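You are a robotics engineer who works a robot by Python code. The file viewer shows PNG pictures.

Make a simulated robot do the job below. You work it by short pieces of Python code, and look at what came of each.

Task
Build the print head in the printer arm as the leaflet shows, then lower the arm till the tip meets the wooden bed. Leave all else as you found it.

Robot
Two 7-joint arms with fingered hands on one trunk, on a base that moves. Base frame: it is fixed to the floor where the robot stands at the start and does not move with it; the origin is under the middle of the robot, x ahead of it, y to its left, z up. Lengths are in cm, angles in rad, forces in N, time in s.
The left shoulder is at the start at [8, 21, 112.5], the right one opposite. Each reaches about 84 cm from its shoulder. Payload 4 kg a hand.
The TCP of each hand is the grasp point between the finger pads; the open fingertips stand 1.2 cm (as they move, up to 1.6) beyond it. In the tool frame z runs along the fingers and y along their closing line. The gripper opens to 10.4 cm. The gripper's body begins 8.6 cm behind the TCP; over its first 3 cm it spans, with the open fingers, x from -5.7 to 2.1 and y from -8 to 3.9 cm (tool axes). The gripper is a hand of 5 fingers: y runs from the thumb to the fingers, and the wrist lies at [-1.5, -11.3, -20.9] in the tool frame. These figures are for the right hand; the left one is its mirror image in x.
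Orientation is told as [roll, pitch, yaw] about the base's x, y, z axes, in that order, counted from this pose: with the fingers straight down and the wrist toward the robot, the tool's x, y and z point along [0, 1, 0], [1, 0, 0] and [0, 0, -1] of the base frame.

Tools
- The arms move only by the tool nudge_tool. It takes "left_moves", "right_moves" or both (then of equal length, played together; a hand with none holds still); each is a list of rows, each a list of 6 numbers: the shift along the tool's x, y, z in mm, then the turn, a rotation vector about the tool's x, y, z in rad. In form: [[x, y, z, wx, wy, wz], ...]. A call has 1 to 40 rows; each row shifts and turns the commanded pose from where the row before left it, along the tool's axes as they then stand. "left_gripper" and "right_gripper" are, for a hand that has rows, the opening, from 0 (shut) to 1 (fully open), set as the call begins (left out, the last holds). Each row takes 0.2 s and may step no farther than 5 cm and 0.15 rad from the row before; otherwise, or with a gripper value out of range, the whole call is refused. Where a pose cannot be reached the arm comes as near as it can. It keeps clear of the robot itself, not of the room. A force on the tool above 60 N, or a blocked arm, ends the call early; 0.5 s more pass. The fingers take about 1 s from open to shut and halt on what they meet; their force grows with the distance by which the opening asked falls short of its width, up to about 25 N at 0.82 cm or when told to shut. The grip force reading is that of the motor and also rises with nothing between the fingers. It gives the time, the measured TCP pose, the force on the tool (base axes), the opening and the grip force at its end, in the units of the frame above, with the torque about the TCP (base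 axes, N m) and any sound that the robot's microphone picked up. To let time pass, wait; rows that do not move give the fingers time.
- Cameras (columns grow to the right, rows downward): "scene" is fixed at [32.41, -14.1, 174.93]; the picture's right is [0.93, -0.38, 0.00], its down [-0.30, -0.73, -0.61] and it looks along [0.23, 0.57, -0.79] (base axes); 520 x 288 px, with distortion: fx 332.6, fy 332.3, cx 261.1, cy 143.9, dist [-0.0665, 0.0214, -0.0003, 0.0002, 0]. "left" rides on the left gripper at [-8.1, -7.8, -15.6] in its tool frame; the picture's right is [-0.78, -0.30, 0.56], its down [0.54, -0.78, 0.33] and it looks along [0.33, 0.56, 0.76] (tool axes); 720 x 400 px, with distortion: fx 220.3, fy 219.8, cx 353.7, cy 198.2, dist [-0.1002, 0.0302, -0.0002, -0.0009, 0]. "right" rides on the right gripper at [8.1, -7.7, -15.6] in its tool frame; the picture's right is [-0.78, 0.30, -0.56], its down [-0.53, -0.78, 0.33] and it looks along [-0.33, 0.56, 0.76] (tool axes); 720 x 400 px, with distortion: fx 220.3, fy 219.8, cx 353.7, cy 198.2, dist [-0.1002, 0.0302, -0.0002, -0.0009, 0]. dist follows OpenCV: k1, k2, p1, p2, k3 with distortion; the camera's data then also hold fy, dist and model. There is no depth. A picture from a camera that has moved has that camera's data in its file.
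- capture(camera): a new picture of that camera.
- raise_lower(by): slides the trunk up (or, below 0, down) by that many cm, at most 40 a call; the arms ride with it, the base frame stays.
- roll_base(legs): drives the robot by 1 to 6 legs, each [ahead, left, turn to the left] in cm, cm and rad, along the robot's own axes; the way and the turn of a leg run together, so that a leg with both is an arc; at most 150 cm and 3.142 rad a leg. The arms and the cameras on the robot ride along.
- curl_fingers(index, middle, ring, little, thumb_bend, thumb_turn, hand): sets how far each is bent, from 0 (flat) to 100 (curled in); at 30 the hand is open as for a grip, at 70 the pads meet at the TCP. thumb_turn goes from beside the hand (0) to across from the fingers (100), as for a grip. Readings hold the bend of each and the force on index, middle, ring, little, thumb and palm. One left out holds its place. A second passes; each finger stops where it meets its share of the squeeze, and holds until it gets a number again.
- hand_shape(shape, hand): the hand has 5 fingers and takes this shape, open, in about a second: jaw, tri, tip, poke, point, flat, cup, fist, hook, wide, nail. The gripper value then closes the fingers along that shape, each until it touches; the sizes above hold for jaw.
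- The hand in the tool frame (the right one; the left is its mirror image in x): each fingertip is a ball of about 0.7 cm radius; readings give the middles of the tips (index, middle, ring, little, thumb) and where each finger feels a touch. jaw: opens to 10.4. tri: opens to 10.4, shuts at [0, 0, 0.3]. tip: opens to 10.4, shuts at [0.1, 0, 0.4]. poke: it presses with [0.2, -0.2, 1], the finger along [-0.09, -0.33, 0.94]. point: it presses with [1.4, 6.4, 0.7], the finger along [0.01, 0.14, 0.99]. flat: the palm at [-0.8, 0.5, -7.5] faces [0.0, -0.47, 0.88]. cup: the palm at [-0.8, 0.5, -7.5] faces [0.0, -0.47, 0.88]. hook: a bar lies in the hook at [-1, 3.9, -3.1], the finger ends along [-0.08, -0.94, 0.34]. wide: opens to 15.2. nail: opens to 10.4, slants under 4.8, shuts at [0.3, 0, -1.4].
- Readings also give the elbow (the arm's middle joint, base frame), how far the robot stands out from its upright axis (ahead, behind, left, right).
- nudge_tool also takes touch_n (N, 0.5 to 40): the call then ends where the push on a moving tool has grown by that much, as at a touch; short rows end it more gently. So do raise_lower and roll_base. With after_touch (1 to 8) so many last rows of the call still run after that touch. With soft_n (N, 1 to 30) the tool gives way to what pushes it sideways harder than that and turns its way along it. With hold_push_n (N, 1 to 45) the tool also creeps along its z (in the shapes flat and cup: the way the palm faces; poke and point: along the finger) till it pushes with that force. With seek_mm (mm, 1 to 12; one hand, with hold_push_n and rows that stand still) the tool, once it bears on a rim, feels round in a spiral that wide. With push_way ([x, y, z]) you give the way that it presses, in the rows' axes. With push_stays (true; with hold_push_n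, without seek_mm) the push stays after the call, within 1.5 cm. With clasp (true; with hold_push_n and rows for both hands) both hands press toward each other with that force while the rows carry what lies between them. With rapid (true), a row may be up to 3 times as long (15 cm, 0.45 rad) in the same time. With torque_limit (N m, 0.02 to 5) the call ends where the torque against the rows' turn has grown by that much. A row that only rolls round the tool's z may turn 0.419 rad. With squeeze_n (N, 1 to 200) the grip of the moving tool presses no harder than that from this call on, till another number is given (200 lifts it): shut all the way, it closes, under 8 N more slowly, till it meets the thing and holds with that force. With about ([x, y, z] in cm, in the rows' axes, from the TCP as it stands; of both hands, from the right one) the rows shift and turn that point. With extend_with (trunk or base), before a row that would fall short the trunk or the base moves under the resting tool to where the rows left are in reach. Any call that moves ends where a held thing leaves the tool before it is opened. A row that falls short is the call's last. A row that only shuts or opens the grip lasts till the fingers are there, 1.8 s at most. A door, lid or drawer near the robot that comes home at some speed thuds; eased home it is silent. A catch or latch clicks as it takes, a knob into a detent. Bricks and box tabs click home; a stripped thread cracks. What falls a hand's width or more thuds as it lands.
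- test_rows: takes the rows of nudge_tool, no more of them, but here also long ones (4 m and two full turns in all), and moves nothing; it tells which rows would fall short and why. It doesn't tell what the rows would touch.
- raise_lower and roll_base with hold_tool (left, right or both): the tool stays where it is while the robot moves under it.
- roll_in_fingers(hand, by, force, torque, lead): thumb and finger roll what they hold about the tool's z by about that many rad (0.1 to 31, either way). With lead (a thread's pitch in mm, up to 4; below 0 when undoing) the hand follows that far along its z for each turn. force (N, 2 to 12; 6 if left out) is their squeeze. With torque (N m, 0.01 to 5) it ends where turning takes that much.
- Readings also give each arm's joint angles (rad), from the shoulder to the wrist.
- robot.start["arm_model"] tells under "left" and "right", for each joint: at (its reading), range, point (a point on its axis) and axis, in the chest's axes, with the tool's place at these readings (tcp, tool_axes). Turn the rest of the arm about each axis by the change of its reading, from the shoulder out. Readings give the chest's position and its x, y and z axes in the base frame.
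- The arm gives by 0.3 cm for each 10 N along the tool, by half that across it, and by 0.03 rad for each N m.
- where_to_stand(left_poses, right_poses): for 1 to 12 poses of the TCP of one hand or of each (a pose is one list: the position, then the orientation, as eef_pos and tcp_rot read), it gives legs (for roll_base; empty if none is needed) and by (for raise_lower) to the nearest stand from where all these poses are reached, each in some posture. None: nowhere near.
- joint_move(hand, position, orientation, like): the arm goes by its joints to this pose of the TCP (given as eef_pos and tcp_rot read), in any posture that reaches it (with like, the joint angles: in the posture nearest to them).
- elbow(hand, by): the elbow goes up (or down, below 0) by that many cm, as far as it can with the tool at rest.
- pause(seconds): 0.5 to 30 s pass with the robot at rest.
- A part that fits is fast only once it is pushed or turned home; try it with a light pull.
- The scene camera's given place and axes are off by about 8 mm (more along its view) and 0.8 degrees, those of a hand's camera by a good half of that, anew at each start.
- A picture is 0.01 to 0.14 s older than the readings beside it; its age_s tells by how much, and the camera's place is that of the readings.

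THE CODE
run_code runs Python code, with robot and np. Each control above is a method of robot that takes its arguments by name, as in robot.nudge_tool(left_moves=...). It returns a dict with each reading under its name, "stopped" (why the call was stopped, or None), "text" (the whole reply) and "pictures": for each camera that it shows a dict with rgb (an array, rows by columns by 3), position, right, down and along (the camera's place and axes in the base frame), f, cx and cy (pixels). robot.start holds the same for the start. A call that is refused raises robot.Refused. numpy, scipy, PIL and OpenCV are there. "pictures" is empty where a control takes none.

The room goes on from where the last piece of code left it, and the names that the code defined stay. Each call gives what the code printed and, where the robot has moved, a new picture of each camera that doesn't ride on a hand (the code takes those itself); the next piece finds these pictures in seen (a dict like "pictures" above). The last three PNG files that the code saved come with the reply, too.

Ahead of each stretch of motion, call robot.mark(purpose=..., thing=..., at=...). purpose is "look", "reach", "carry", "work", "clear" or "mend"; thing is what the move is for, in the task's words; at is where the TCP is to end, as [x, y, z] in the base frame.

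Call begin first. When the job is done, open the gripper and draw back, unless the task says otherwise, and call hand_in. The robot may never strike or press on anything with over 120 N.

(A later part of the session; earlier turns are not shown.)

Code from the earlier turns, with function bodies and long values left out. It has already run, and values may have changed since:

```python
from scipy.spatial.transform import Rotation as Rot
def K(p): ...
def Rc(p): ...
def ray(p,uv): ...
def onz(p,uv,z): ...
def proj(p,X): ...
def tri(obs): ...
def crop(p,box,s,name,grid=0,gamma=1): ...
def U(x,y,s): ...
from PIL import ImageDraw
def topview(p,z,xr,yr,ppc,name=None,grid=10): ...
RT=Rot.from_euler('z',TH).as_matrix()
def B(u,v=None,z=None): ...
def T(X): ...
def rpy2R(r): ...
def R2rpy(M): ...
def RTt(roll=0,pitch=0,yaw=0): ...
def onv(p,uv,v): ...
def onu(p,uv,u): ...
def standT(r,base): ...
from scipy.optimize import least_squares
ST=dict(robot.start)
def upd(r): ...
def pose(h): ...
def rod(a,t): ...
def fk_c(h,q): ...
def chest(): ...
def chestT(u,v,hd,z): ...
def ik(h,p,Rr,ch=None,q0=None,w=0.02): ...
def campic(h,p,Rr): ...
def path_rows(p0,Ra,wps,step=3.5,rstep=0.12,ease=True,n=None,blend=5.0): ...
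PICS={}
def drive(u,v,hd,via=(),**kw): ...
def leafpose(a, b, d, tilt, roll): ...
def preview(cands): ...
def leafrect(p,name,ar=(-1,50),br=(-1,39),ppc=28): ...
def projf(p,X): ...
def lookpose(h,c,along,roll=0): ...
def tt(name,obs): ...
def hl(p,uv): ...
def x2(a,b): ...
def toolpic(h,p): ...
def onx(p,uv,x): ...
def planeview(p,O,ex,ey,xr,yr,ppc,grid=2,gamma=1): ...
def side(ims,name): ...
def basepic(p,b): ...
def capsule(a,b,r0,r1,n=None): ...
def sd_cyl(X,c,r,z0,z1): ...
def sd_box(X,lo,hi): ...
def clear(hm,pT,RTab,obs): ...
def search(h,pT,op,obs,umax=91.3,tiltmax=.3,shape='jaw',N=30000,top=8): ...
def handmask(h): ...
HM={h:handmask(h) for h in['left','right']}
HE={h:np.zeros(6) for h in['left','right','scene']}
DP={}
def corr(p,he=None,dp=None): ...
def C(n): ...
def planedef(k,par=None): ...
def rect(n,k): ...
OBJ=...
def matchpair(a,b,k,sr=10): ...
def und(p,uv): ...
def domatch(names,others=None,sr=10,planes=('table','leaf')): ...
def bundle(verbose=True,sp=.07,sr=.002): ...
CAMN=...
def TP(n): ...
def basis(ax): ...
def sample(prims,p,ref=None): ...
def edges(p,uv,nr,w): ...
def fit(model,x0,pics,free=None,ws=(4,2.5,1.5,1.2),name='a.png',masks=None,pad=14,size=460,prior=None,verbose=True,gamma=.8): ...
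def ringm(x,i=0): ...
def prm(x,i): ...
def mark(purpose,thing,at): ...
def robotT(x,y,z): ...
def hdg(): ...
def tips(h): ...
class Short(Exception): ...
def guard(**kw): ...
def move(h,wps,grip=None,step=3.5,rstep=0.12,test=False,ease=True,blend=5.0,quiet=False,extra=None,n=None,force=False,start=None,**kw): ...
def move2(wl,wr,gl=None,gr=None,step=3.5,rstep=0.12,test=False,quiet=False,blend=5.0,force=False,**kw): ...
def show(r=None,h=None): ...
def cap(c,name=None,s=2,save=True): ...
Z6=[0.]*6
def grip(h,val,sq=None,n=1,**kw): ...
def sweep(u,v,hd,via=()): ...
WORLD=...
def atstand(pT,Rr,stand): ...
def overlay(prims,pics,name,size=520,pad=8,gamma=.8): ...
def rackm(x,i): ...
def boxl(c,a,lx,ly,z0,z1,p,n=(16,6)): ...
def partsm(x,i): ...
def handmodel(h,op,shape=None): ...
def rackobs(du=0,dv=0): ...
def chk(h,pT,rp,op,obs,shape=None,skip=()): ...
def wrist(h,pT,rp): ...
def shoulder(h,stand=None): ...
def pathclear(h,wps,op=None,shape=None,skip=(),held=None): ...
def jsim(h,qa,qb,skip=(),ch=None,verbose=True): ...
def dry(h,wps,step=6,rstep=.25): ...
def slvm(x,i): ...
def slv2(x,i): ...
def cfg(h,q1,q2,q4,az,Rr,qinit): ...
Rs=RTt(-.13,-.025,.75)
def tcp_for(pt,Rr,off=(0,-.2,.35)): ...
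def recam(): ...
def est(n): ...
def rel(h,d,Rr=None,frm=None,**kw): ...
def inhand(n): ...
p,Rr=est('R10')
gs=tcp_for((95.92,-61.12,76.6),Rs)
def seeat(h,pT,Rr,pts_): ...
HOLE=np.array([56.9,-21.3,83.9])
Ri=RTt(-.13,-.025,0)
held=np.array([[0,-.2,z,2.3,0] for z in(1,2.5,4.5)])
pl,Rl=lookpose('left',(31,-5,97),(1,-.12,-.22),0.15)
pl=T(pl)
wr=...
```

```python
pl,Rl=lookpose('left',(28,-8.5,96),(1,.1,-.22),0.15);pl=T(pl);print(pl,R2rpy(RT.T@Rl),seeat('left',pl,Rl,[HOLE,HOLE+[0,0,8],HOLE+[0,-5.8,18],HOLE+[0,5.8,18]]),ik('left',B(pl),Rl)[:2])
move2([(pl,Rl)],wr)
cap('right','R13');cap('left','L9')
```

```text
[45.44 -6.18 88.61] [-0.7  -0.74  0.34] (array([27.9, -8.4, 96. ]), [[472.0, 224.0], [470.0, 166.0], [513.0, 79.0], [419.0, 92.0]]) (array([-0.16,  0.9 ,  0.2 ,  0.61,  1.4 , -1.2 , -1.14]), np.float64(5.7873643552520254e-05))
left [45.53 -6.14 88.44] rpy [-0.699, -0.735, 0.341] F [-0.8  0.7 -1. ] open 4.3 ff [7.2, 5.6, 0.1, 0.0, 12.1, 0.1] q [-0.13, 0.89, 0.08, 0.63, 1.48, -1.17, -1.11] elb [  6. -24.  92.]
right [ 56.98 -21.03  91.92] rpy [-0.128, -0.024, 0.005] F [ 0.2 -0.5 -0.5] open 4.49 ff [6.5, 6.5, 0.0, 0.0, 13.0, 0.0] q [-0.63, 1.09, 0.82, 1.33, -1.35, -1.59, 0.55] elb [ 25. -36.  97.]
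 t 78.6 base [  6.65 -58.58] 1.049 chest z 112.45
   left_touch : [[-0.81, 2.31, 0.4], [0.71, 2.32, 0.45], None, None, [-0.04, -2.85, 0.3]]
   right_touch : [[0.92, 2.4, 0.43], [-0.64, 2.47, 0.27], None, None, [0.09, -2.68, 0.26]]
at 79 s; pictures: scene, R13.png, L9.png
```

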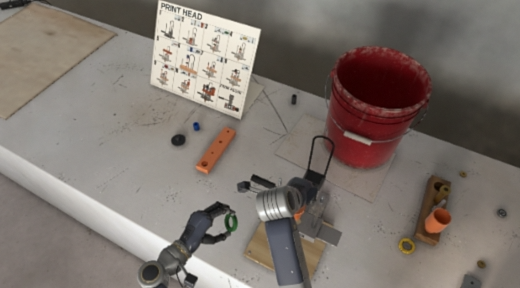

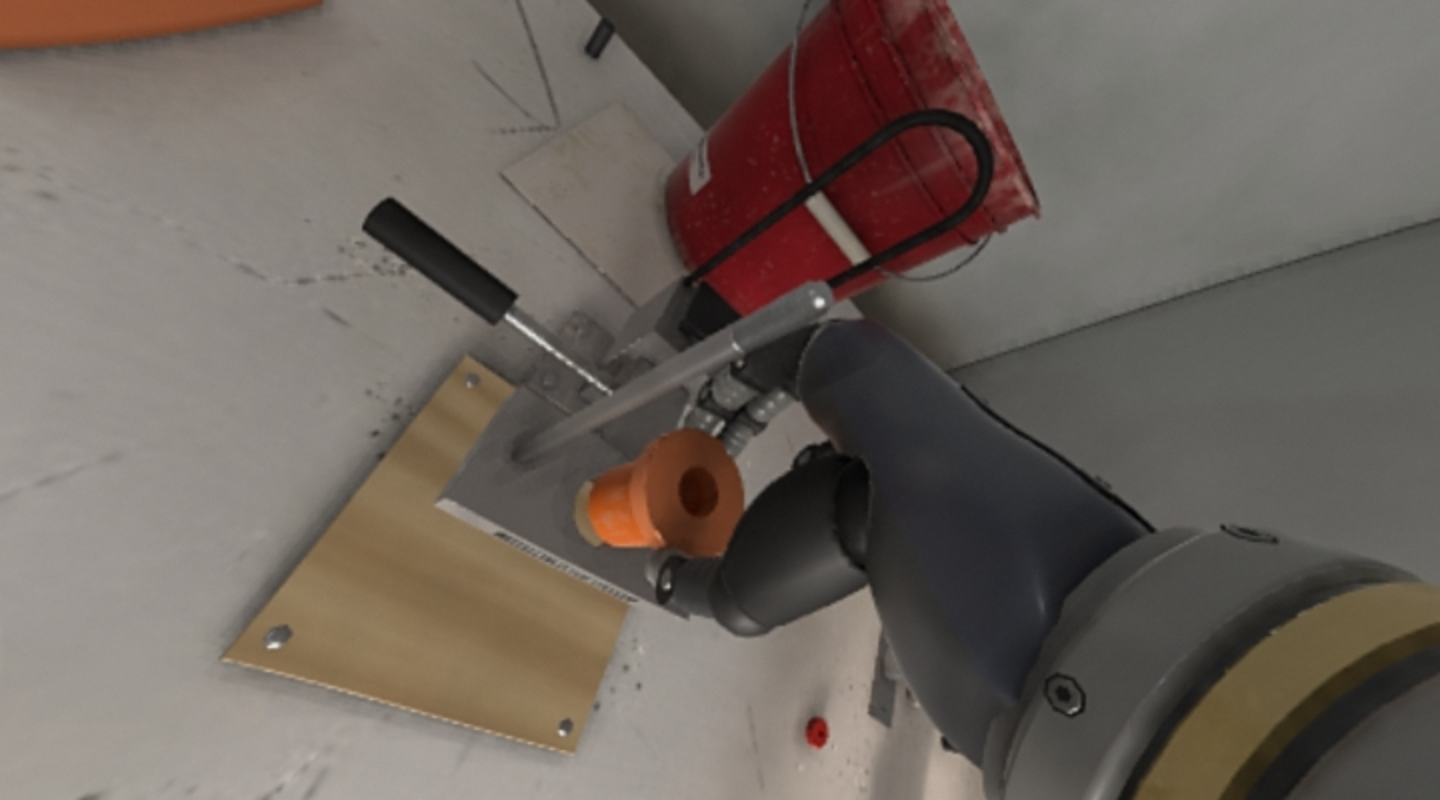

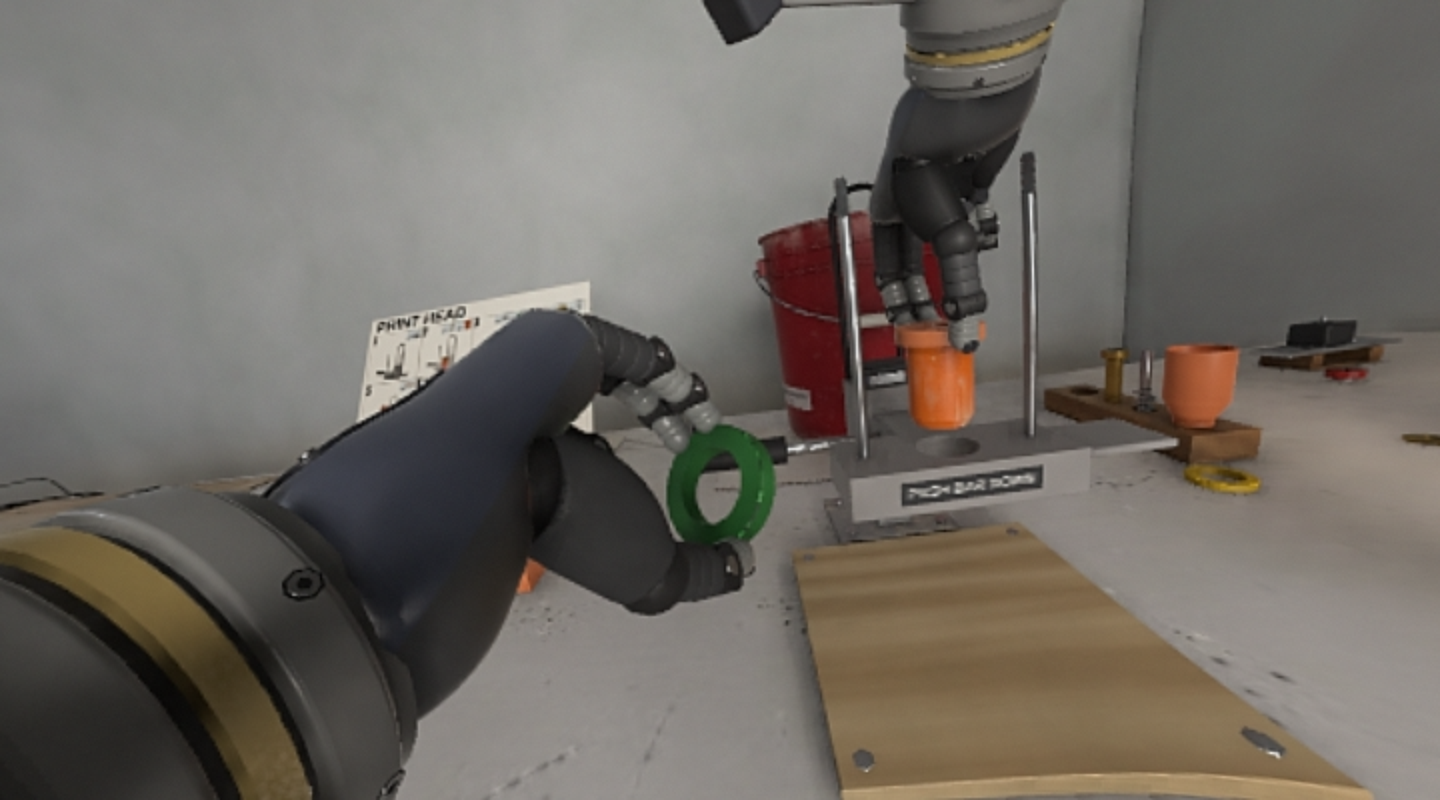

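```python
OBJ.append(((30,-30,80),(62,5,125)))
domatch(['R13','L9']);bundle()
OBJ.pop()
def shiftcam(p,d):
    M=Rot.from_rotvec(d[3:]).as_matrix();q=dict(p);q.update(position=p['position']+d[:3],right=M@p['right'],down=M@p['down'],along=M@p['along']);return q
def fit(model,x0,pics,free=None,ws=(4,2.5,1.5,1.2),name='a.png',masks=None,pad=14,size=460,prior=None,verbose=True,gamma=.8,cams=None,showpics=None):
    """cams=(sp,sr): also fit a pose offset for each picture; result in x['cams']"""
    x={k:v for k,v in x0.items() if k!='cams'};free=list(x) if free is None else list(free);ps0=[TP(n) if isinstance(n,str) else n for n in pics];sd=None;nf=len(free)
    D=np.zeros((len(ps0),6));cs=None if cams is None else np.array([cams[0]]*3+[cams[1]]*3);ps=ps0
    for w in (ws if free or cams else ()):
        obs=[]
        for i,p in enumerate(ps):
            uv,nr=sample(model(x,i),p);off,wt=edges(p,uv,nr,w);mk=None if masks is None else HM[p['cam']] if masks=='hand' else masks[i]
            if mk is not None:
                q=np.clip(uv.round().astype(int),0,[p['rgb'].shape[1]-1,p['rgb'].shape[0]-1]);wt=wt*mk[q[:,1],q[:,0]]
            obs.append((uv+off[:,None]*nr,nr,wt))
        def f(v):
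            y={**x,**dict(zip(free,v))};pp=ps0 if cs is None else [shiftcam(p,v[nf+6*i:nf+6*i+6]*cs) for i,p in enumerate(ps0)]
            r=[((sample(model(y,i),p)[0]-o[0])*o[1]).sum(1)*o[2] for i,(p,o) in enumerate(zip(pp,obs))];r=np.concatenate(r);fs=max(.3,w/5)
            r=np.sign(r)*fs*np.sqrt(np.log1p((r/fs)**2))
            return np.r_[r,[(y[k]-x0[k])/(prior or {}).get(k,3)*.5 for k in free],v[nf:]*.5]
        s=least_squares(f,np.r_[[x[k] for k in free],[] if cs is None else (D/cs).ravel()],max_nfev=15);x.update(zip(free,map(float,s.x)));sd=np.sqrt(np.diag(np.linalg.pinv(s.jac.T@s.jac)))*.4
        if cs is not None: D=s.x[nf:].reshape(-1,6)*cs;ps=[shiftcam(p,d) for p,d in zip(ps0,D)]
    if verbose and sd is not None:
        print(', '.join('%s %.2f±%.2f'%(k,x[k],e) if k not in('a','tx','ty') else '%s %.3f±%.3f'%(k,x[k],e) for k,e in zip(free,sd)),'| med %.2f px'%np.median(np.abs(s.fun[s.fun!=0])))
        if cs is not None: print('  cam offsets',(D*[1,1,1,1e3,1e3,1e3]).round(2).tolist())
    if cs is not None: x['cams']=D
    if name:
        ims=[]
        for i,p in enumerate(ps):
            if showpics is not None and i not in showpics: continue
            uv,_=sample(model(x,i),p);H,W=p['rgb'].shape[:2];q=uv[(uv[:,0]>0)&(uv[:,0]<W)&(uv[:,1]>0)&(uv[:,1]<H)]
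            if not len(q): continue
            c=(q.min(0)+q.max(0))/2;hw=(q.max(0)-q.min(0)).max()/2+pad;box=tuple(int(t) for t in(c[0]-hw,c[1]-hw,int(c[0]-hw)+int(2*hw),int(c[1]-hw)+int(2*hw)));sc=size/(box[2]-box[0])
            im=crop(p,box,sc,'/tmp/x.jpg',grid=10 if hw<45 else 20 if hw<90 else 50,gamma=gamma);d=ImageDraw.Draw(im)
            for a,b in uv: a,b=(a-box[0]+.5)*sc,(b-box[1]+.5)*sc;d.ellipse([a-1.2,b-1.2,a+1.2,b+1.2],fill=(255,0,255))
            ims.append(im)
        side(ims,name)
    return x
ZV=np.array([0,0,1.])
def prm(x,i=0,hole=True,rods=(0.5,15.5),arm=True):
    a=x['a'];e=np.array([-np.sin(a),np.cos(a),0]);f_=np.array([np.cos(a),np.sin(a),0]);c=np.array([x['u'],x['v'],x['z']]);pr=[('circ',c,x['rh'],'full')] if hole else []
    if rods:
        for s in(-1,1): pr.append(('side',c+s*x['d']*e+ZV*rods[0],c+s*x['d']*e+ZV*rods[1],x['rr']))
    A=lambda i,j,k=0:c+i*x['w']*f_+j*x['l']*e-k*x['t']*ZV
    if arm: pr+=[('line',A(-1,-1),A(-1,1)),('line',A(-1,1),A(1,1),8),('line',A(-1,-1,1),A(-1,1,1))]
    b=lambda i,j:np.array([x['u'],x['v'],x['bz']])+x['bu%d'%i]*f_+(2*j-1)*x['bv']*e
    pr+=[('line',b(0,0),b(0,1)),('line',b(0,0),b(1,0)),('line',b(0,1),b(1,1))]
    for i in(0,1):
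        for j in(0,1): pr.append(('circ',b(i,j)+(1-2*i)*x['so']*f_+(1-2*j)*x['so']*e+.06*ZV,x['sr'],(0,5.9)))
    return pr
R13=TP('R13');print([onz(R13,U(*q,2),71.2).round(1).tolist() for q in[(222,659),(576,753),(468,355),(278,636),(565,727),(472,380)]])
PR=fit(prm,dict(u=56.9,v=-21.3,z=83.9,a=0,rh=2.06,d=5.8,rr=.38,w=3.4,l=7.5,t=3,bz=71.2,bu0=-13,bu1=8.9,bv=11,so=1.5,sr=.42),['L9','R13','L0','R0','R1','R3'],ws=(3,2,1.5,1.2),masks='hand',cams=(.06,.0015),showpics=[0,1],size=760)
```

```text
left t [0.14 0.22 0.38] +- [0.05 0.05 0.07] r(mrad) [2.95 2.18 4.89] +- [0.94 0.95 0.91]
right t [ 0.39 -0.27  0.77] +- [0.08 0.07 0.08] r(mrad) [ 1.21 -3.59  0.5 ] +- [1.4  1.59 1.21]
scene t [-0.05 -0.09  0.34] +- [0.18 0.2  0.1 ] r(mrad) [-9.36 -0.15 -1.28] +- [1.67 1.32 0.72]
table z 69.95 +- 0.06 leaf [ 1.17  0.   -0.  ] rms 0.25 n 3504 pose noise [0.03 0.06 0.04] [0.93 0.67 0.89]
[[44.2, -10.6, 71.2], [44.3, -32.5, 71.2], [66.1, -10.6, 71.2], [45.6, -11.9, 71.2], [45.6, -30.8, 71.2], [64.5, -11.9, 71.2]]
u 57.09±0.05, v -21.44±0.04, z 83.62±0.05, a 0.002±0.001, rh 2.04±0.01, d 5.81±0.01, rr 0.39±0.01, w 3.35±0.02, l 7.60±0.02, t 3.04±0.02, bz 71.06±0.06, bu0 -12.88±0.03, bu1 9.01±0.03, bv 10.94±0.02, so 1.45±0.01, sr 0.48±0.01 | med 0.20 px
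  cam offsets [[0.05, 0.08, 0.03, 1.78, -1.6, 1.72], [-0.02, -0.05, 0.01, 0.15, 0.45, 0.5], [0.0, 0.01, 0.02, 0.07, -0.15, -0.26], [-0.01, -0.03, 0.0, -0.36, 0.6, -0.51], [-0.01, 0.01, -0.02, 0.42, 0.09, -0.92], [-0.0, -0.01, -0.03, 0.73, 0.49, -0.21]]
at 79 s; pictures: a.png
```

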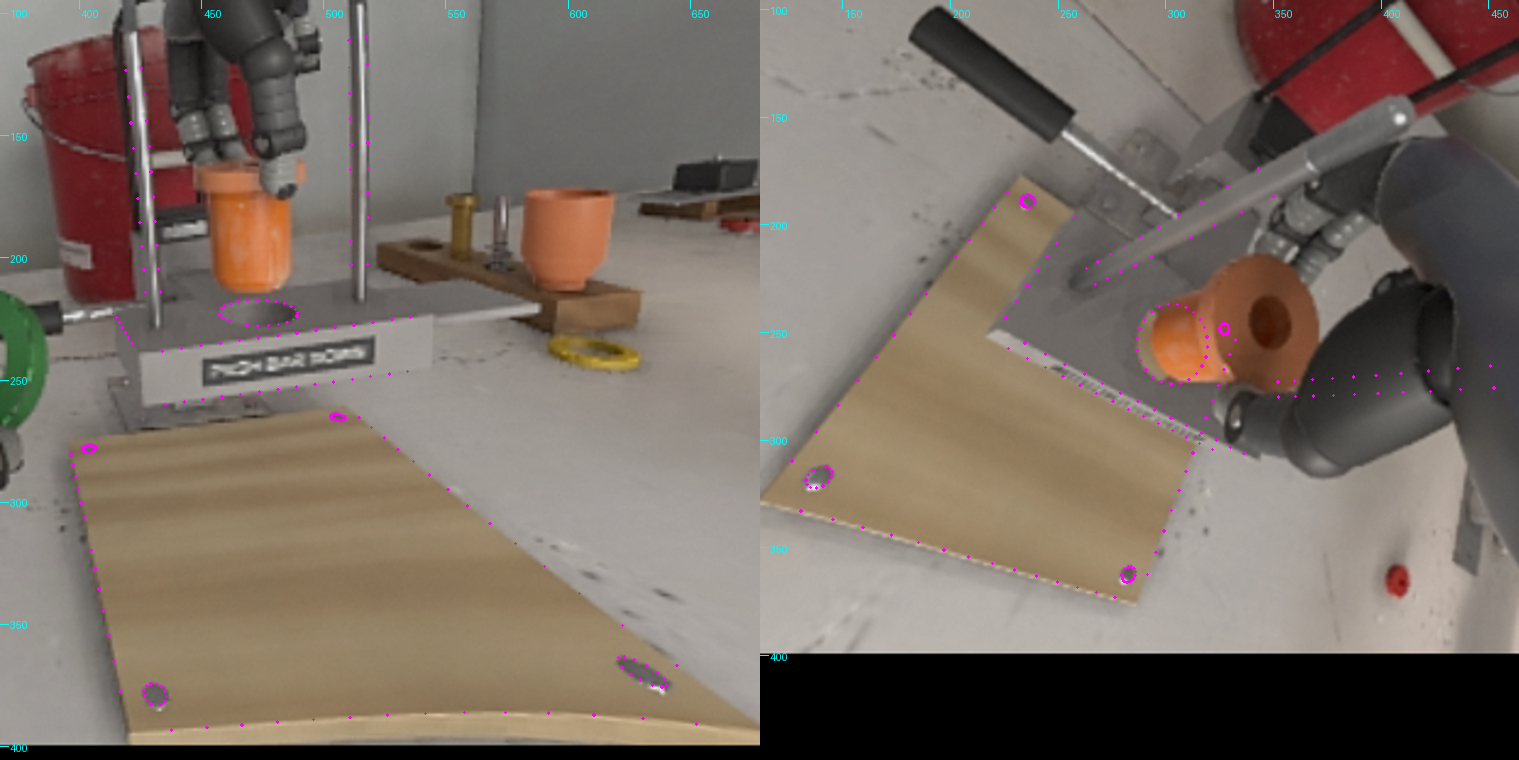

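```python
REG={n:shiftcam(TP(n),d) for n,d in zip(['L9','R13'],PR['cams'])}
def axis(x): a=np.array([x['tx'],x['ty'],1.]);return a/np.linalg.norm(a)
def slvh(x,i):
    a=axis(x);c=np.array([x['u'],x['v'],x['z']]);P_=lambda d:c-a*d
    pr=[('side',P_(1.8),P_(x['L']-.9),x['rb']),('circ',P_(x['L']),x['rc'],(-.9,.9),a)]
    if i==0: pr+=[('circ',P_(1),2.62,(-1.3,.1),a)]
    else: pr+=[('circ',c,.99,'full',a),('circ',c,2.62,(1.7,4.5),a),('circ',P_(1),2.62,(-1.2,.6),a)]
    return pr
H=fit(slvh,dict(u=56.8,v=-21,z=91.8,tx=0,ty=0,L=6.2,rb=1.95,rc=1.5),[REG['L9'],REG['R13']],ws=(3,2,1.5,1.2),size=600)
print('bottom',np.array([H['u'],H['v'],H['z']])-axis(H)*H['L'])
```

```text
u 56.82±0.02, v -20.94±0.02, z 92.05±0.03, tx -0.014±0.006, ty 0.016±0.007, L 6.51±0.03, rb 2.06±0.01, rc 1.78±0.04 | med 0.22 px
bottom [ 56.91 -21.05  85.54]
at 79 s; pictures: a.png
```

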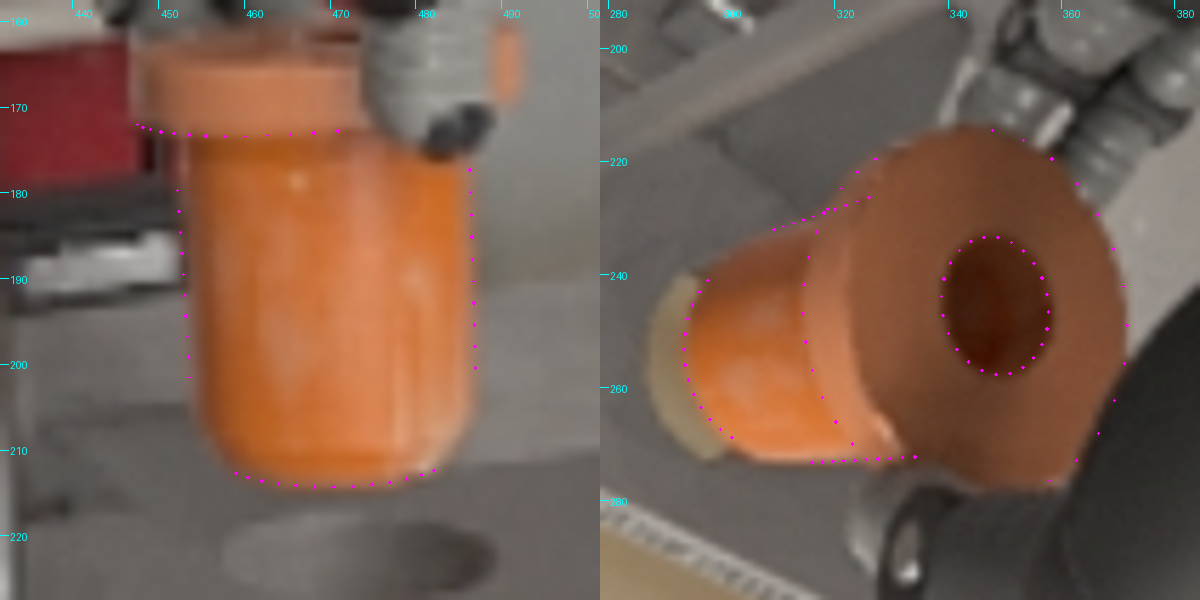

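```python
HOLE=np.array([PR['u'],PR['v'],PR['z']])
def align(h,pt,ax,targets,yaw=0,**kw):
    """move so that the held point pt (table frame) goes to the targets and the held axis ax turns upright"""
    p0,Ra=pose(h);p0=T(p0);ax=np.array(ax,float);ax/=np.linalg.norm(ax);rv=np.cross(ax,ZV);M=Rot.from_rotvec(ZV*yaw).as_matrix()@Rot.from_rotvec(rv).as_matrix()
    Rn=RT@M@RT.T@Ra
    return move(h,[(np.array(t,float)+M@(p0-np.array(pt)),Rn) for t in np.atleast_2d(targets)],**kw)
bot=np.array([H['u'],H['v'],H['z']])-axis(H)*H['L']
mark("carry","orange sleeve",HOLE+[0,0,1.2])
align('right',bot,axis(H),HOLE+[0,0,.6],step=.8,quiet=True)
r=rel('right',[0,0,-6.3],step=.5,ease=False,touch_n=5)
cap('right','R14',save=False);cap('left','L10',save=False)
side([crop(PICS['L10'],(400,140,560,270),4.5,'/tmp/x.jpg',gamma=.8),crop(PICS['R14'],(260,170,420,320),3.9,'/tmp/x.jpg',gamma=.8)],'a.png')
```

```text
STOPPED: stopped in row 13 (right hand): the force on the tool changed by as much as was asked; the commanded pose now lies on the row's line, as far along as the tool got
right [ 57.02 -21.53  85.02] rpy [-0.111, -0.016, 0.004] F [ 0.7  0.6 -0.4] open 4.5 ff [8.1, 6.8, 0.0, 0.0, 13.1, 0.1] q [-0.66, 0.94, 0.9, 1.34, -1.25, -1.48, 0.64] elb [ 25. -39.  94.]
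 t 82.6 base [  6.65 -58.58] 1.049 chest z 112.54
   left_touch : [[-0.83, 2.27, 0.42], [0.8, 2.3, 0.43], None, None, [-0.1, -2.89, 0.3]]
   right_touch : [[0.91, 2.53, 0.55], [-0.76, 2.4, 0.33], None, None, [0.03, -2.7, 0.25]]
   stopped in row 13 (right hand) : the force on the tool changed by as much as was asked; the commanded pose now lies on the row's line, as far along as the tool got
at 83 s; pictures: scene, a.png
```

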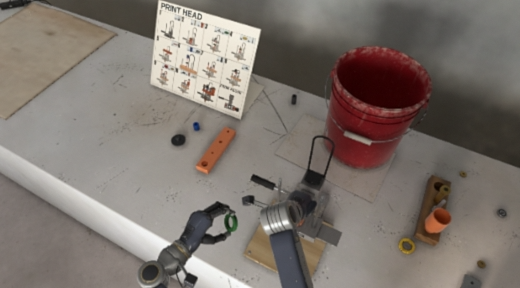

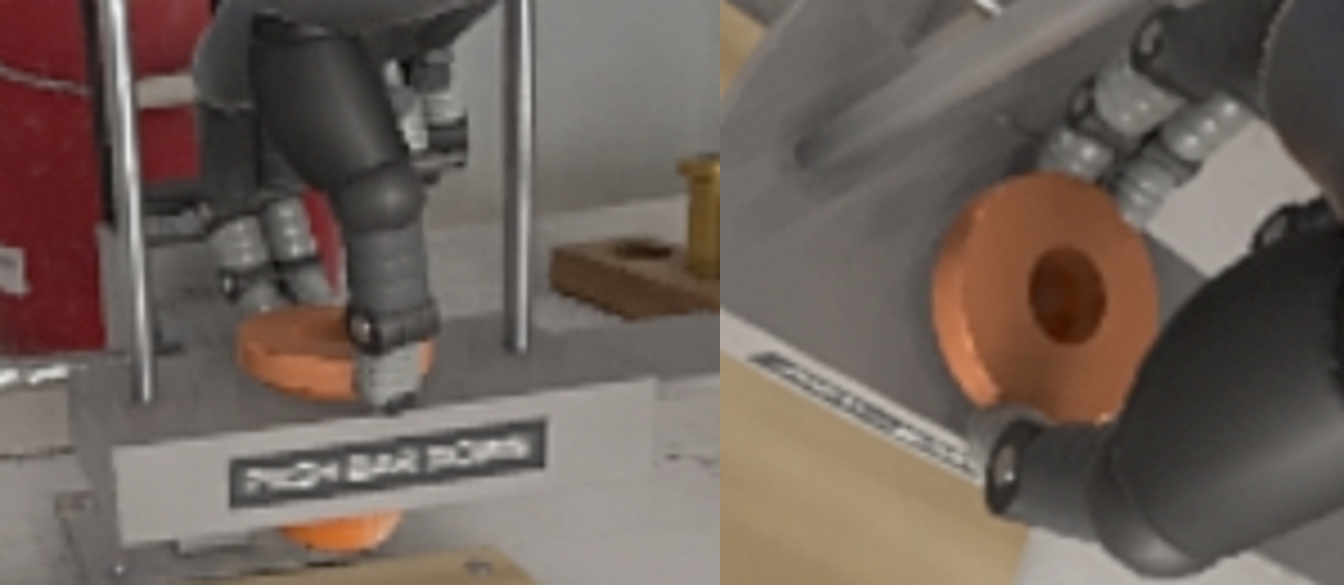

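```python
mark("clear","orange sleeve",HOLE+[0,0,5])
rel('right',[[0,0,.15],[0,0,.2]],grip=0.6,n=2,extra=[Z6]*2,quiet=True)
rel('right',[0,.3,3.5],step=1.5)
cap('right','R15',save=False);cap('left','L11',save=False)
def reg(names,dz=0,name=None,**kw):
    """register pictures to the printer model"""
    x=fit(lambda x,i:prm(x,**kw),PR,names,free=[],ws=(3,1.5,1.2),masks='hand',cams=(.07,.002),name=name,size=700)
    for n,d in zip(names,x['cams']): REG[n]=shiftcam(TP(n),d)
reg(['L11','R15'],hole=False)
def flg(x,i):
    c=np.array([x['u'],x['v'],x['z']]);return [('circ',c,.99,'full'),('circ',c,x['r'],'far'),('circ',c-ZV*x['t'],x['r'],'near')]
F=fit(flg,dict(u=57.09,v=-21.44,z=84.65,r=2.62,t=1),[REG['L11'],REG['R15']],ws=(2.5,1.5,1.2),size=600)
```

```text
right [ 57.06 -21.27  88.8 ] rpy [-0.112, -0.014, 0.004] F [-0.5  0.5 -0.2] open 6.16 ff [0.0, 0.0, 0.0, 0.0, 0.1, 0.0] q [-0.64, 1.02, 0.86, 1.35, -1.29, -1.55, 0.59] elb [ 24. -38.  96.]
 t 85.1 base [  6.65 -58.58] 1.049 chest z 112.55
   left_touch : [[-0.83, 2.26, 0.39], [0.78, 2.38, 0.41], None, None, [-0.09, -2.95, 0.34]]
 | med 0.21 px
  cam offsets [[0.03, 0.08, 0.02, 2.16, -2.12, 1.48], [0.01, -0.03, -0.06, 0.44, -1.0, 0.14]]
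u 57.00±0.01, v -21.37±0.01, z 84.59±0.02, r 2.70±0.01, t 0.92±0.03 | med 0.16 px
at 85 s; pictures: scene, a.png
```

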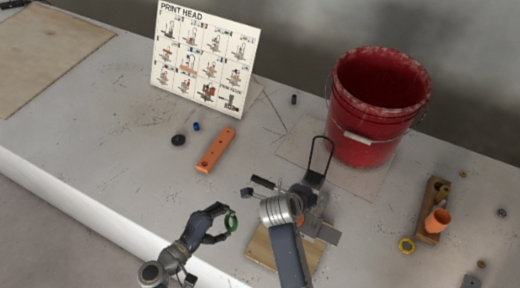

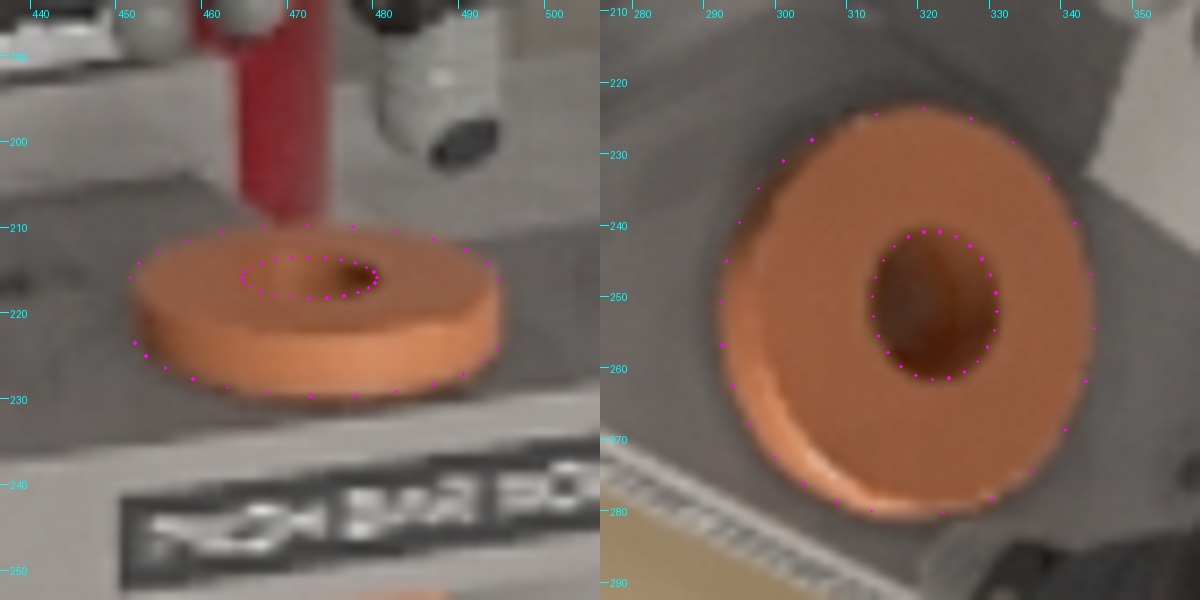

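```python
R13,L9=REG['R13'],REG['L9'];L0,S1t,R1t=TP('L0'),TP('S1'),TP('R1')
print('rodL top',tri([(R13,U(826,293,2)),(L9,U(840,178,2)),(L0,U(837,128,2))]),'rodR top',tri([(L9,U(1028,152,2)),(R1t,U(911,134,2))]))
print('thread start',tri([(R13,U(738,342,2)),(L9,U(842,215,2))]))
print('cable L foot',tri([(R13,U(690,283,2)),(L0,U(757,245,2)),(S1t,U(924,512,3))]),'R foot',tri([(L0,U(775,199,2)),(S1t,U(973,528,3))]),'top',tri([(R13,U(968,128,2)),(L0,U(662,72,2)),(S1t,U(975,412,3)),(L9,U(857,187,2))]))
print('handle',tri([(R13,U(378,215,2)),(L0,U(788,416,2)),(R1t,U(570,162,2))]),tri([(R13,U(507,311,2)),(L0,U(814,341,2)),(L9,U(787,450,2))]))
print('tab',tri([(L9,U(1176,441,2)),(L0,U(997,123,2)),(S1t,U(1009,738,3))]))
```

```text
rodL top (array([ 57.06, -15.74, 101.78]), array([0.11, 0.06, 0.09])) rodR top (array([ 57.4 , -27.63, 101.88]), array([0.1, 0.1]))
thread start (array([ 56.78, -15.57,  99.49]), array([0.01, 0.01]))
cable L foot (array([ 72.71, -18.76,  86.17]), array([0.06, 0.16, 0.16])) R foot (array([ 72.76, -24.14,  86.6 ]), array([0., 0.])) top (array([ 72.84, -21.23, 104.12]), array([0.75, 0.64, 0.22, 0.09]))
handle (array([64.39, -3.09, 82.17]), array([0.05, 0.06, 0.05])) (array([ 64.83, -11.01,  81.86]), array([0.11, 0.11, 0.05]))
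tab (array([ 54.81, -35.29,  82.74]), array([0.09, 0.11, 0.15]))
at 85 s; pictures: none, as the robot has not moved
```

```python
WORLD.update(rodL=('c',(57.08,-15.63),.4,83,101.9),rodR=('c',(57.1,-27.25),.4,83,101.9),arm=('b',(53.7,-29,80.6),(60.5,-13.8,83.62)),tab=('b',(54.5,-35.4,82),(59.7,-29,82.9)),beam=('b',(60.4,-23.8,80.6),(68.5,-19,83.62)),block=('b',(68,-24.7,70),(75,-18.2,86.5)),cable=('b',(72.2,-24.7,86),(73.4,-18.2,104.6)),lever=('b',(63.5,-19,80.9),(65.8,-3,83.1)),bed=('b',(44.2,-32.4,70),(66.1,-10.5,71.2)),stack=('c',(57.05,-21.4),2.7,83,84.6))
Rn=RTt(-.12,-.02,.7);gn=tcp_for((89.84,-61.09,80.75),Rn,(0,-.15,.35))
w=[((57.1,-21.2,104),Ri),((62,-30,106),RTt(-.12,-.02,.2)),((83,-55,92),RTt(-.12,-.02,.6)),(gn+[0,0,6],Rn),(gn+[0,0,2.6],Rn)]
assert pathclear('right',w,op=4.6)>.6
print(chk('right',gn,Rn,4.6,WORLD))
mark("reach","brass nozzle",gn)
move('right',w,grip=0.44)
cap('right','R16',save=False)
def nozm(x,i):
    c=np.array([x['u'],x['v'],x['z']]);return [('circ',c,x['ri'],'full'),('circ',c,x['r'],'far'),('circ',c-ZV*x['t'],x['r'],'near'),('side',c-ZV*3.5,c-ZV*7,x['rb'])]
NZ=fit(nozm,dict(u=89.84,v=-61.09,z=81,r=1.55,ri=.75,t=1,rb=.92),['R16','R10',REG['L11']],ws=(3,2,1.5,1.2),size=480)
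```

```text
clearance (cm, at share of path): {'rodL': (2.1, 0.03), 'rodR': (1.1, 0.01), 'noz': (2.0, 1.0)}
{'noz': 0.6, 'aug': 1.8}
right [ 90.14 -60.69  83.62] rpy [-0.12, -0.017, 0.702] F [ 0.4  0.7 -0.3] open 4.57 ff [0.1, 0.0, 0.0, 0.2, 0.0, 0.0] q [0.72, 1.24, 1.24, 0.91, -0.51, -1.3, -1.33] elb [ 55. -51. 102.]
 t 90.9 base [  6.65 -58.58] 1.049 chest z 112.49
   left_touch : [[-0.82, 2.21, 0.33], [0.86, 2.31, 0.44], None, None, [-0.07, -2.9, 0.3]]
u 89.88±0.02, v -61.18±0.01, z 80.85±0.04, r 1.59±0.01, ri 0.79±0.01, t 1.12±0.05, rb 1.01±0.01 | med 0.28 px
at 91 s; pictures: scene, a.png
```

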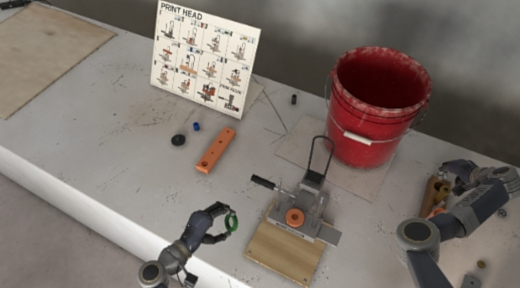

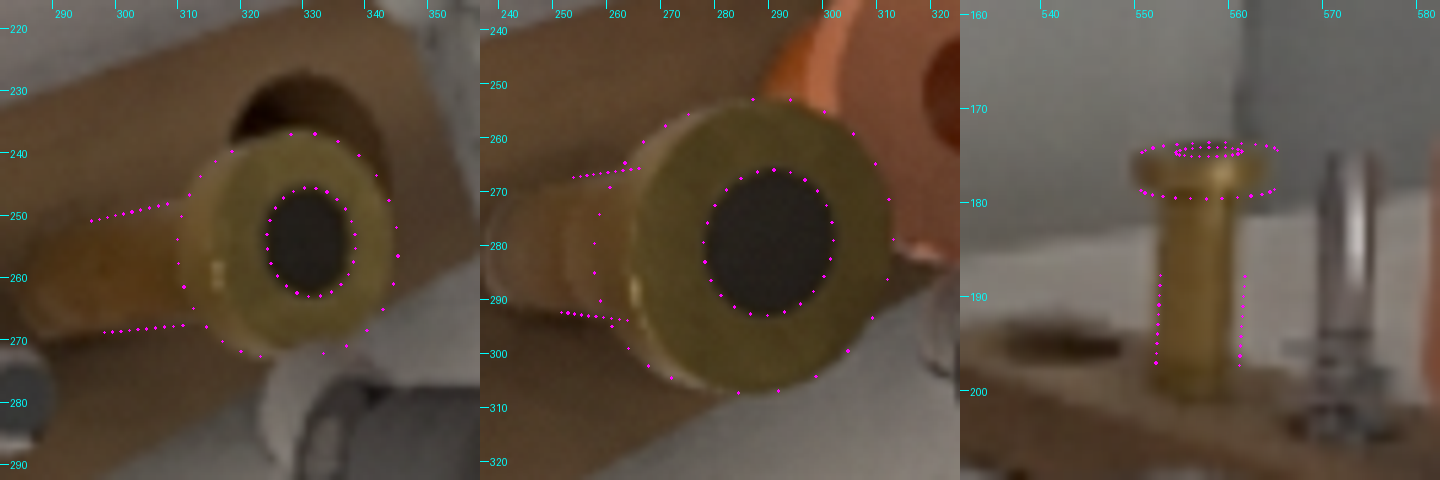

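```python
p,Rr=est('R16')
gn=tcp_for((89.88,-61.17,80.55),Rn,(0,-.15,.35))
rel('right',gn-p,step=1.0,touch_n=4,quiet=True)
grip('right',0.0,sq=14,n=2)
mark("carry","brass nozzle",HOLE+[0,0,2.5])
rel('right',[0,0,5],step=1.2,touch_n=10)
assert ST['right_finger forces'][4]>8 and not ST['stopped']
WORLD.pop('noz')
held=np.array([[z*.12,-.2+z*.02,z,1.0,0] for z in np.arange(1,10.1,1)])
Ri=RTt(-.12,-.02,0)
w=[((89,-58,94),Rn),((70,-42,105),RTt(-.12,-.02,.3)),((61,-24,106),Ri),((57.2,-21.3,104),Ri),((57.2,-21.3,97),Ri)]
assert pathclear('right',w,held=held)>.6
move('right',w)
cap('right','R17',save=False);cap('left','L12',save=False);reg(['L12','R17'],hole=False)
side([crop(PICS['L12'],(400,90,560,270),4,'/tmp/x.jpg',gamma=.8,grid=20),crop(PICS['R17'],(240,160,420,340),4,'/tmp/x.jpg',gamma=.8,grid=20)],'a.png')
```

```text
right [ 89.9  -61.11  80.88] rpy [-0.118, -0.02, 0.702] F [ 0.4 -0.6 -0.5] open 2.57 ff [4.0, 2.0, 0.0, 0.0, 5.8, 0.1] q [0.74, 1.2, 1.25, 0.89, -0.47, -1.26, -1.36] elb [ 55. -52. 101.]
 t 94.1 base [  6.65 -58.58] 1.049 chest z 112.49
   left_mean force : [-0.18, 0.02, -0.26]
   left_touch : [[-0.8, 2.32, 0.43], [0.76, 2.24, 0.35], None, None, [-0.14, -2.87, 0.3]]
   right_mean force : [-0.23, 0.17, 0.09]
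   right_touch : [[0.69, 1.25, 0.44], [-0.61, 1.37, 0.37], None, None, [0.03, -1.71, 0.24]]
   tips [[0.86, 1.8, 0.43], [-0.74, 1.91, 0.47], [-2.44, -0.7, -5.72], [-3.63, -0.89, -6.27], [-0.01, -2.21, 0.32]]
right [ 89.83 -61.18  85.91] rpy [-0.118, -0.02, 0.702] F [ 1.4  0.7 -1.2] open 2.43 ff [8.4, 5.2, 0.0, 0.1, 12.7, 0.0] q [0.72, 1.27, 1.23, 0.95, -0.52, -1.36, -1.33] elb [ 55. -51. 103.]
 t 96.5 base [  6.65 -58.58] 1.049 chest z 112.53
   left_touch : [[-0.81, 2.3, 0.4], [0.79, 2.36, 0.43], None, None, [-0.13, -2.96, 0.32]]
   right_touch : [[0.75, 1.27, 0.38], [-0.71, 1.29, 0.33], None, None, [0.05, -1.66, 0.32]]
clearance (cm, at share of path): {'rodR': (1.2, 1.0), 'stack': (1.3, 1.0), 'arm': (2.3, 1.0)}
right [ 57.28 -21.24  97.03] rpy [-0.121, -0.021, 0.003] F [ 0.4 -0.3 -1.2] open 2.4 ff [8.8, 5.2, 0.0, 0.0, 12.1, 0.0] q [-0.56, 1.17, 0.71, 1.32, -1.33, -1.7, 0.49] elb [ 27. -35. 100.]
 t 101.2 base [  6.65 -58.58] 1.049 chest z 112.71
   left_touch : [[-0.84, 2.21, 0.35], [0.77, 2.28, 0.39], None, None, [-0.15, -2.97, 0.41]]
   right_touch : [[0.77, 1.26, 0.41], [-0.7, 1.29, 0.34], None, None, [0.03, -1.66, 0.28]]
 | med 0.21 px
  cam offsets [[0.03, 0.07, 0.02, 2.23, -2.21, 1.53], [0.03, -0.04, -0.08, -0.52, -0.34, -0.56]]
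at 101 s; pictures: scene, a.png
```

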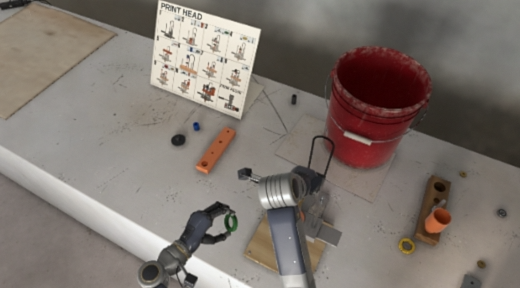

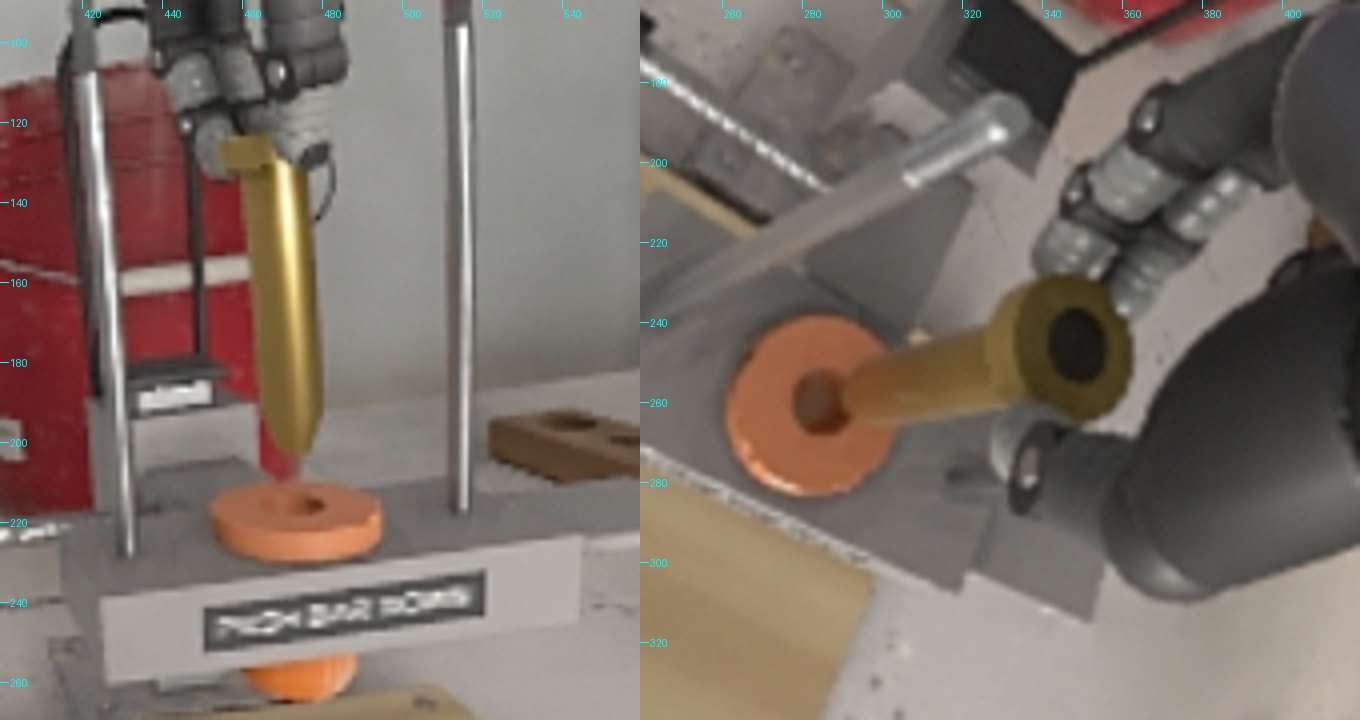

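```python
def nozh(x,i):
    a=axis(x);c=np.array([x['u'],x['v'],x['z']]);P_=lambda d:c-a*d
    pr=[('side',P_(2.2 if i==0 else 3),P_(8.4),x['rb'])]
    if i==0: pr+=[('circ',P_(x['L']),.35,(-.9,.9),a),('side',P_(x['L']-1.5),P_(x['L']),(x['rb'],.4))]
    else: pr+=[('circ',c,.79,'full',a),('circ',c,1.56,(1.7,4.5),a),('circ',P_(1),1.56,(-1.2,.6),a)]
    return pr
H=fit(nozh,dict(u=57.05,v=-21.2,z=97,tx=0,ty=0.02,L=10.3,rb=.97),[REG['L12'],REG['R17']],ws=(3,2,1.5,1.2),size=600)
bot=np.array([H['u'],H['v'],H['z']])-axis(H)*H['L'];print(bot)
F=fit(flg,F,[REG['L12'],REG['R17']],ws=(2,1.5,1.2),name=None)
```

```text
u 57.24±0.03, v -21.30±0.03, z 96.89±0.05, tx 0.024±0.006, ty 0.020±0.005, L 10.44±0.05, rb 1.00±0.01 | med 0.18 px
[ 56.99 -21.5   86.45]
u 56.98±0.02, v -21.37±0.01, z 84.59±0.02, r 2.70±0.01, t 0.90±0.03 | med 0.16 px
at 101 s; pictures: a.png
```

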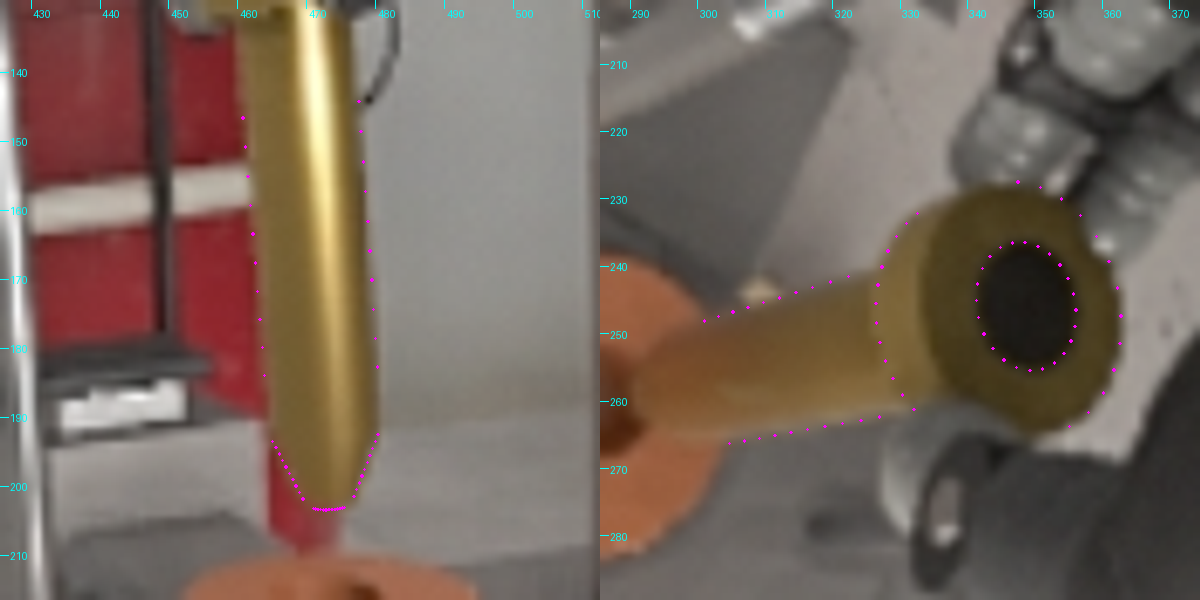

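```python
AX=np.array([57.02,-21.39])
align('right',bot,axis(H),np.r_[AX,85.0],step=.8,quiet=True)
r=rel('right',[0,0,-10.2],step=.5,ease=False,touch_n=5)
cap('left','L13',save=False)
crop(PICS['L13'],(400,140,560,290),4,'a.png',gamma=.8,grid=20)
```

```text
STOPPED: stopped in row 21 (right hand): the force on the tool changed by as much as was asked; the commanded pose now lies on the row's line, as far along as the tool got
right [ 56.95 -21.45  86.05] rpy [-0.1, -0.041, 0.0] F [ 0.5  0.2 -0.6] open 2.46 ff [8.6, 4.7, 0.0, 0.1, 13.7, 0.0] q [-0.63, 0.91, 0.8, 1.35, -1.21, -1.53, 0.67] elb [ 25. -39.  93.]
 t 107.3 base [  6.65 -58.58] 1.049 chest z 112.76
   left_touch : [[-0.75, 2.26, 0.41], [0.81, 2.28, 0.43], None, None, [-0.04, -2.97, 0.3]]
   right_touch : [[0.76, 1.31, 0.34], [-0.68, 1.2, 0.31], None, None, [0.01, -1.86, 0.37]]
   stopped in row 21 (right hand) : the force on the tool changed by as much as was asked; the commanded pose now lies on the row's line, as far along as the tool got
at 107 s; pictures: scene, a.png
```

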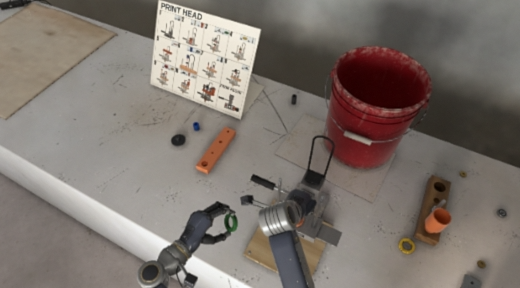

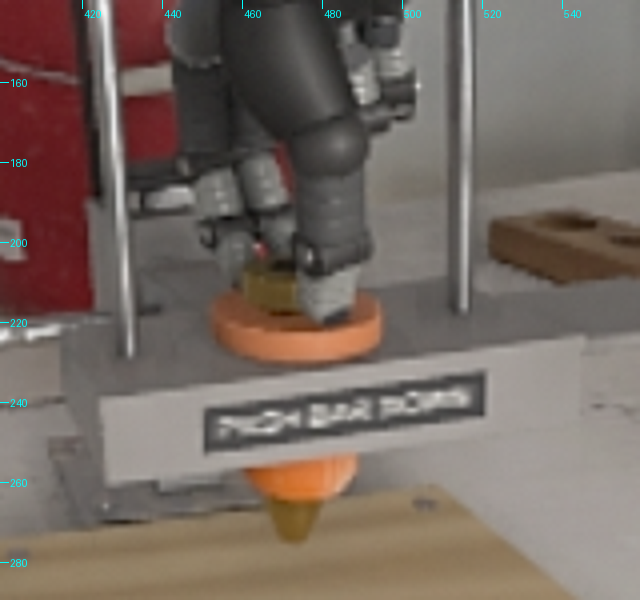

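```python
mark("clear","brass nozzle",HOLE+[0,0,6])
rel('right',[[0,0,.15],[0,0,.2]],grip=0.42,n=2,extra=[Z6]*2,quiet=True)
rel('right',[0,.2,4],step=1.5,quiet=True)
cap('right','R18',save=False);cap('left','L14',save=False);reg(['L14','R18'],hole=False)
def nzh(x,i):
    c=np.array([x['u'],x['v'],x['z']]);return [('circ',c,.79,'full'),('circ',c,x['r'],'far'),('circ',c-ZV*x['t'],x['r'],'near')]
NH=fit(nzh,dict(u=57.02,v=-21.39,z=85.6,r=1.56,t=1),[REG['L14'],REG['R18']],ws=(2.5,1.5,1.2),size=480)
def ringt(x,i=0):
    a=axis(x);c=np.array([x['u'],x['v'],x['z']]);return [('circ',c,x['ri'],(-1.3,1.3),a),('circ',c-a*x['h'],x['ri'],(1.9,4.4),a),('circ',c,x['r'],'far',a),('circ',c-a*x['h'],x['r'],'near',a)]
def flipz(p):
    F_=np.array([1,-1,-1.]);d=dict(p);d.update({k:p[k]*F_ for k in('position','right','down','along')});return d
GH=fit(ringt,dict(u=0,v=.3,z=-.1,tx=-.1,ty=0,r=2.68,ri=1.63,h=.9),[flipz(inhand(n)) for n in['L7','L14']],free=['u','v','z','tx','ty','h'],ws=(4,3,2,1.5,1.2),name='b.png',size=520)
```

```text
| med 0.21 px
  cam offsets [[0.04, 0.07, 0.02, 2.3, -2.1, 1.75], [0.04, -0.11, -0.07, 0.14, -1.0, 0.53]]
u 56.99±0.02, v -21.34±0.01, z 85.63±0.02, r 1.58±0.02, t 1.04±0.03 | med 0.18 px
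u 0.11±0.03, v 0.30±0.03, z -0.51±0.07, tx 0.094±0.009, ty -0.030±0.008, h 0.84±0.02 | med 0.15 px
at 110 s; pictures: scene, a.png, b.png
```

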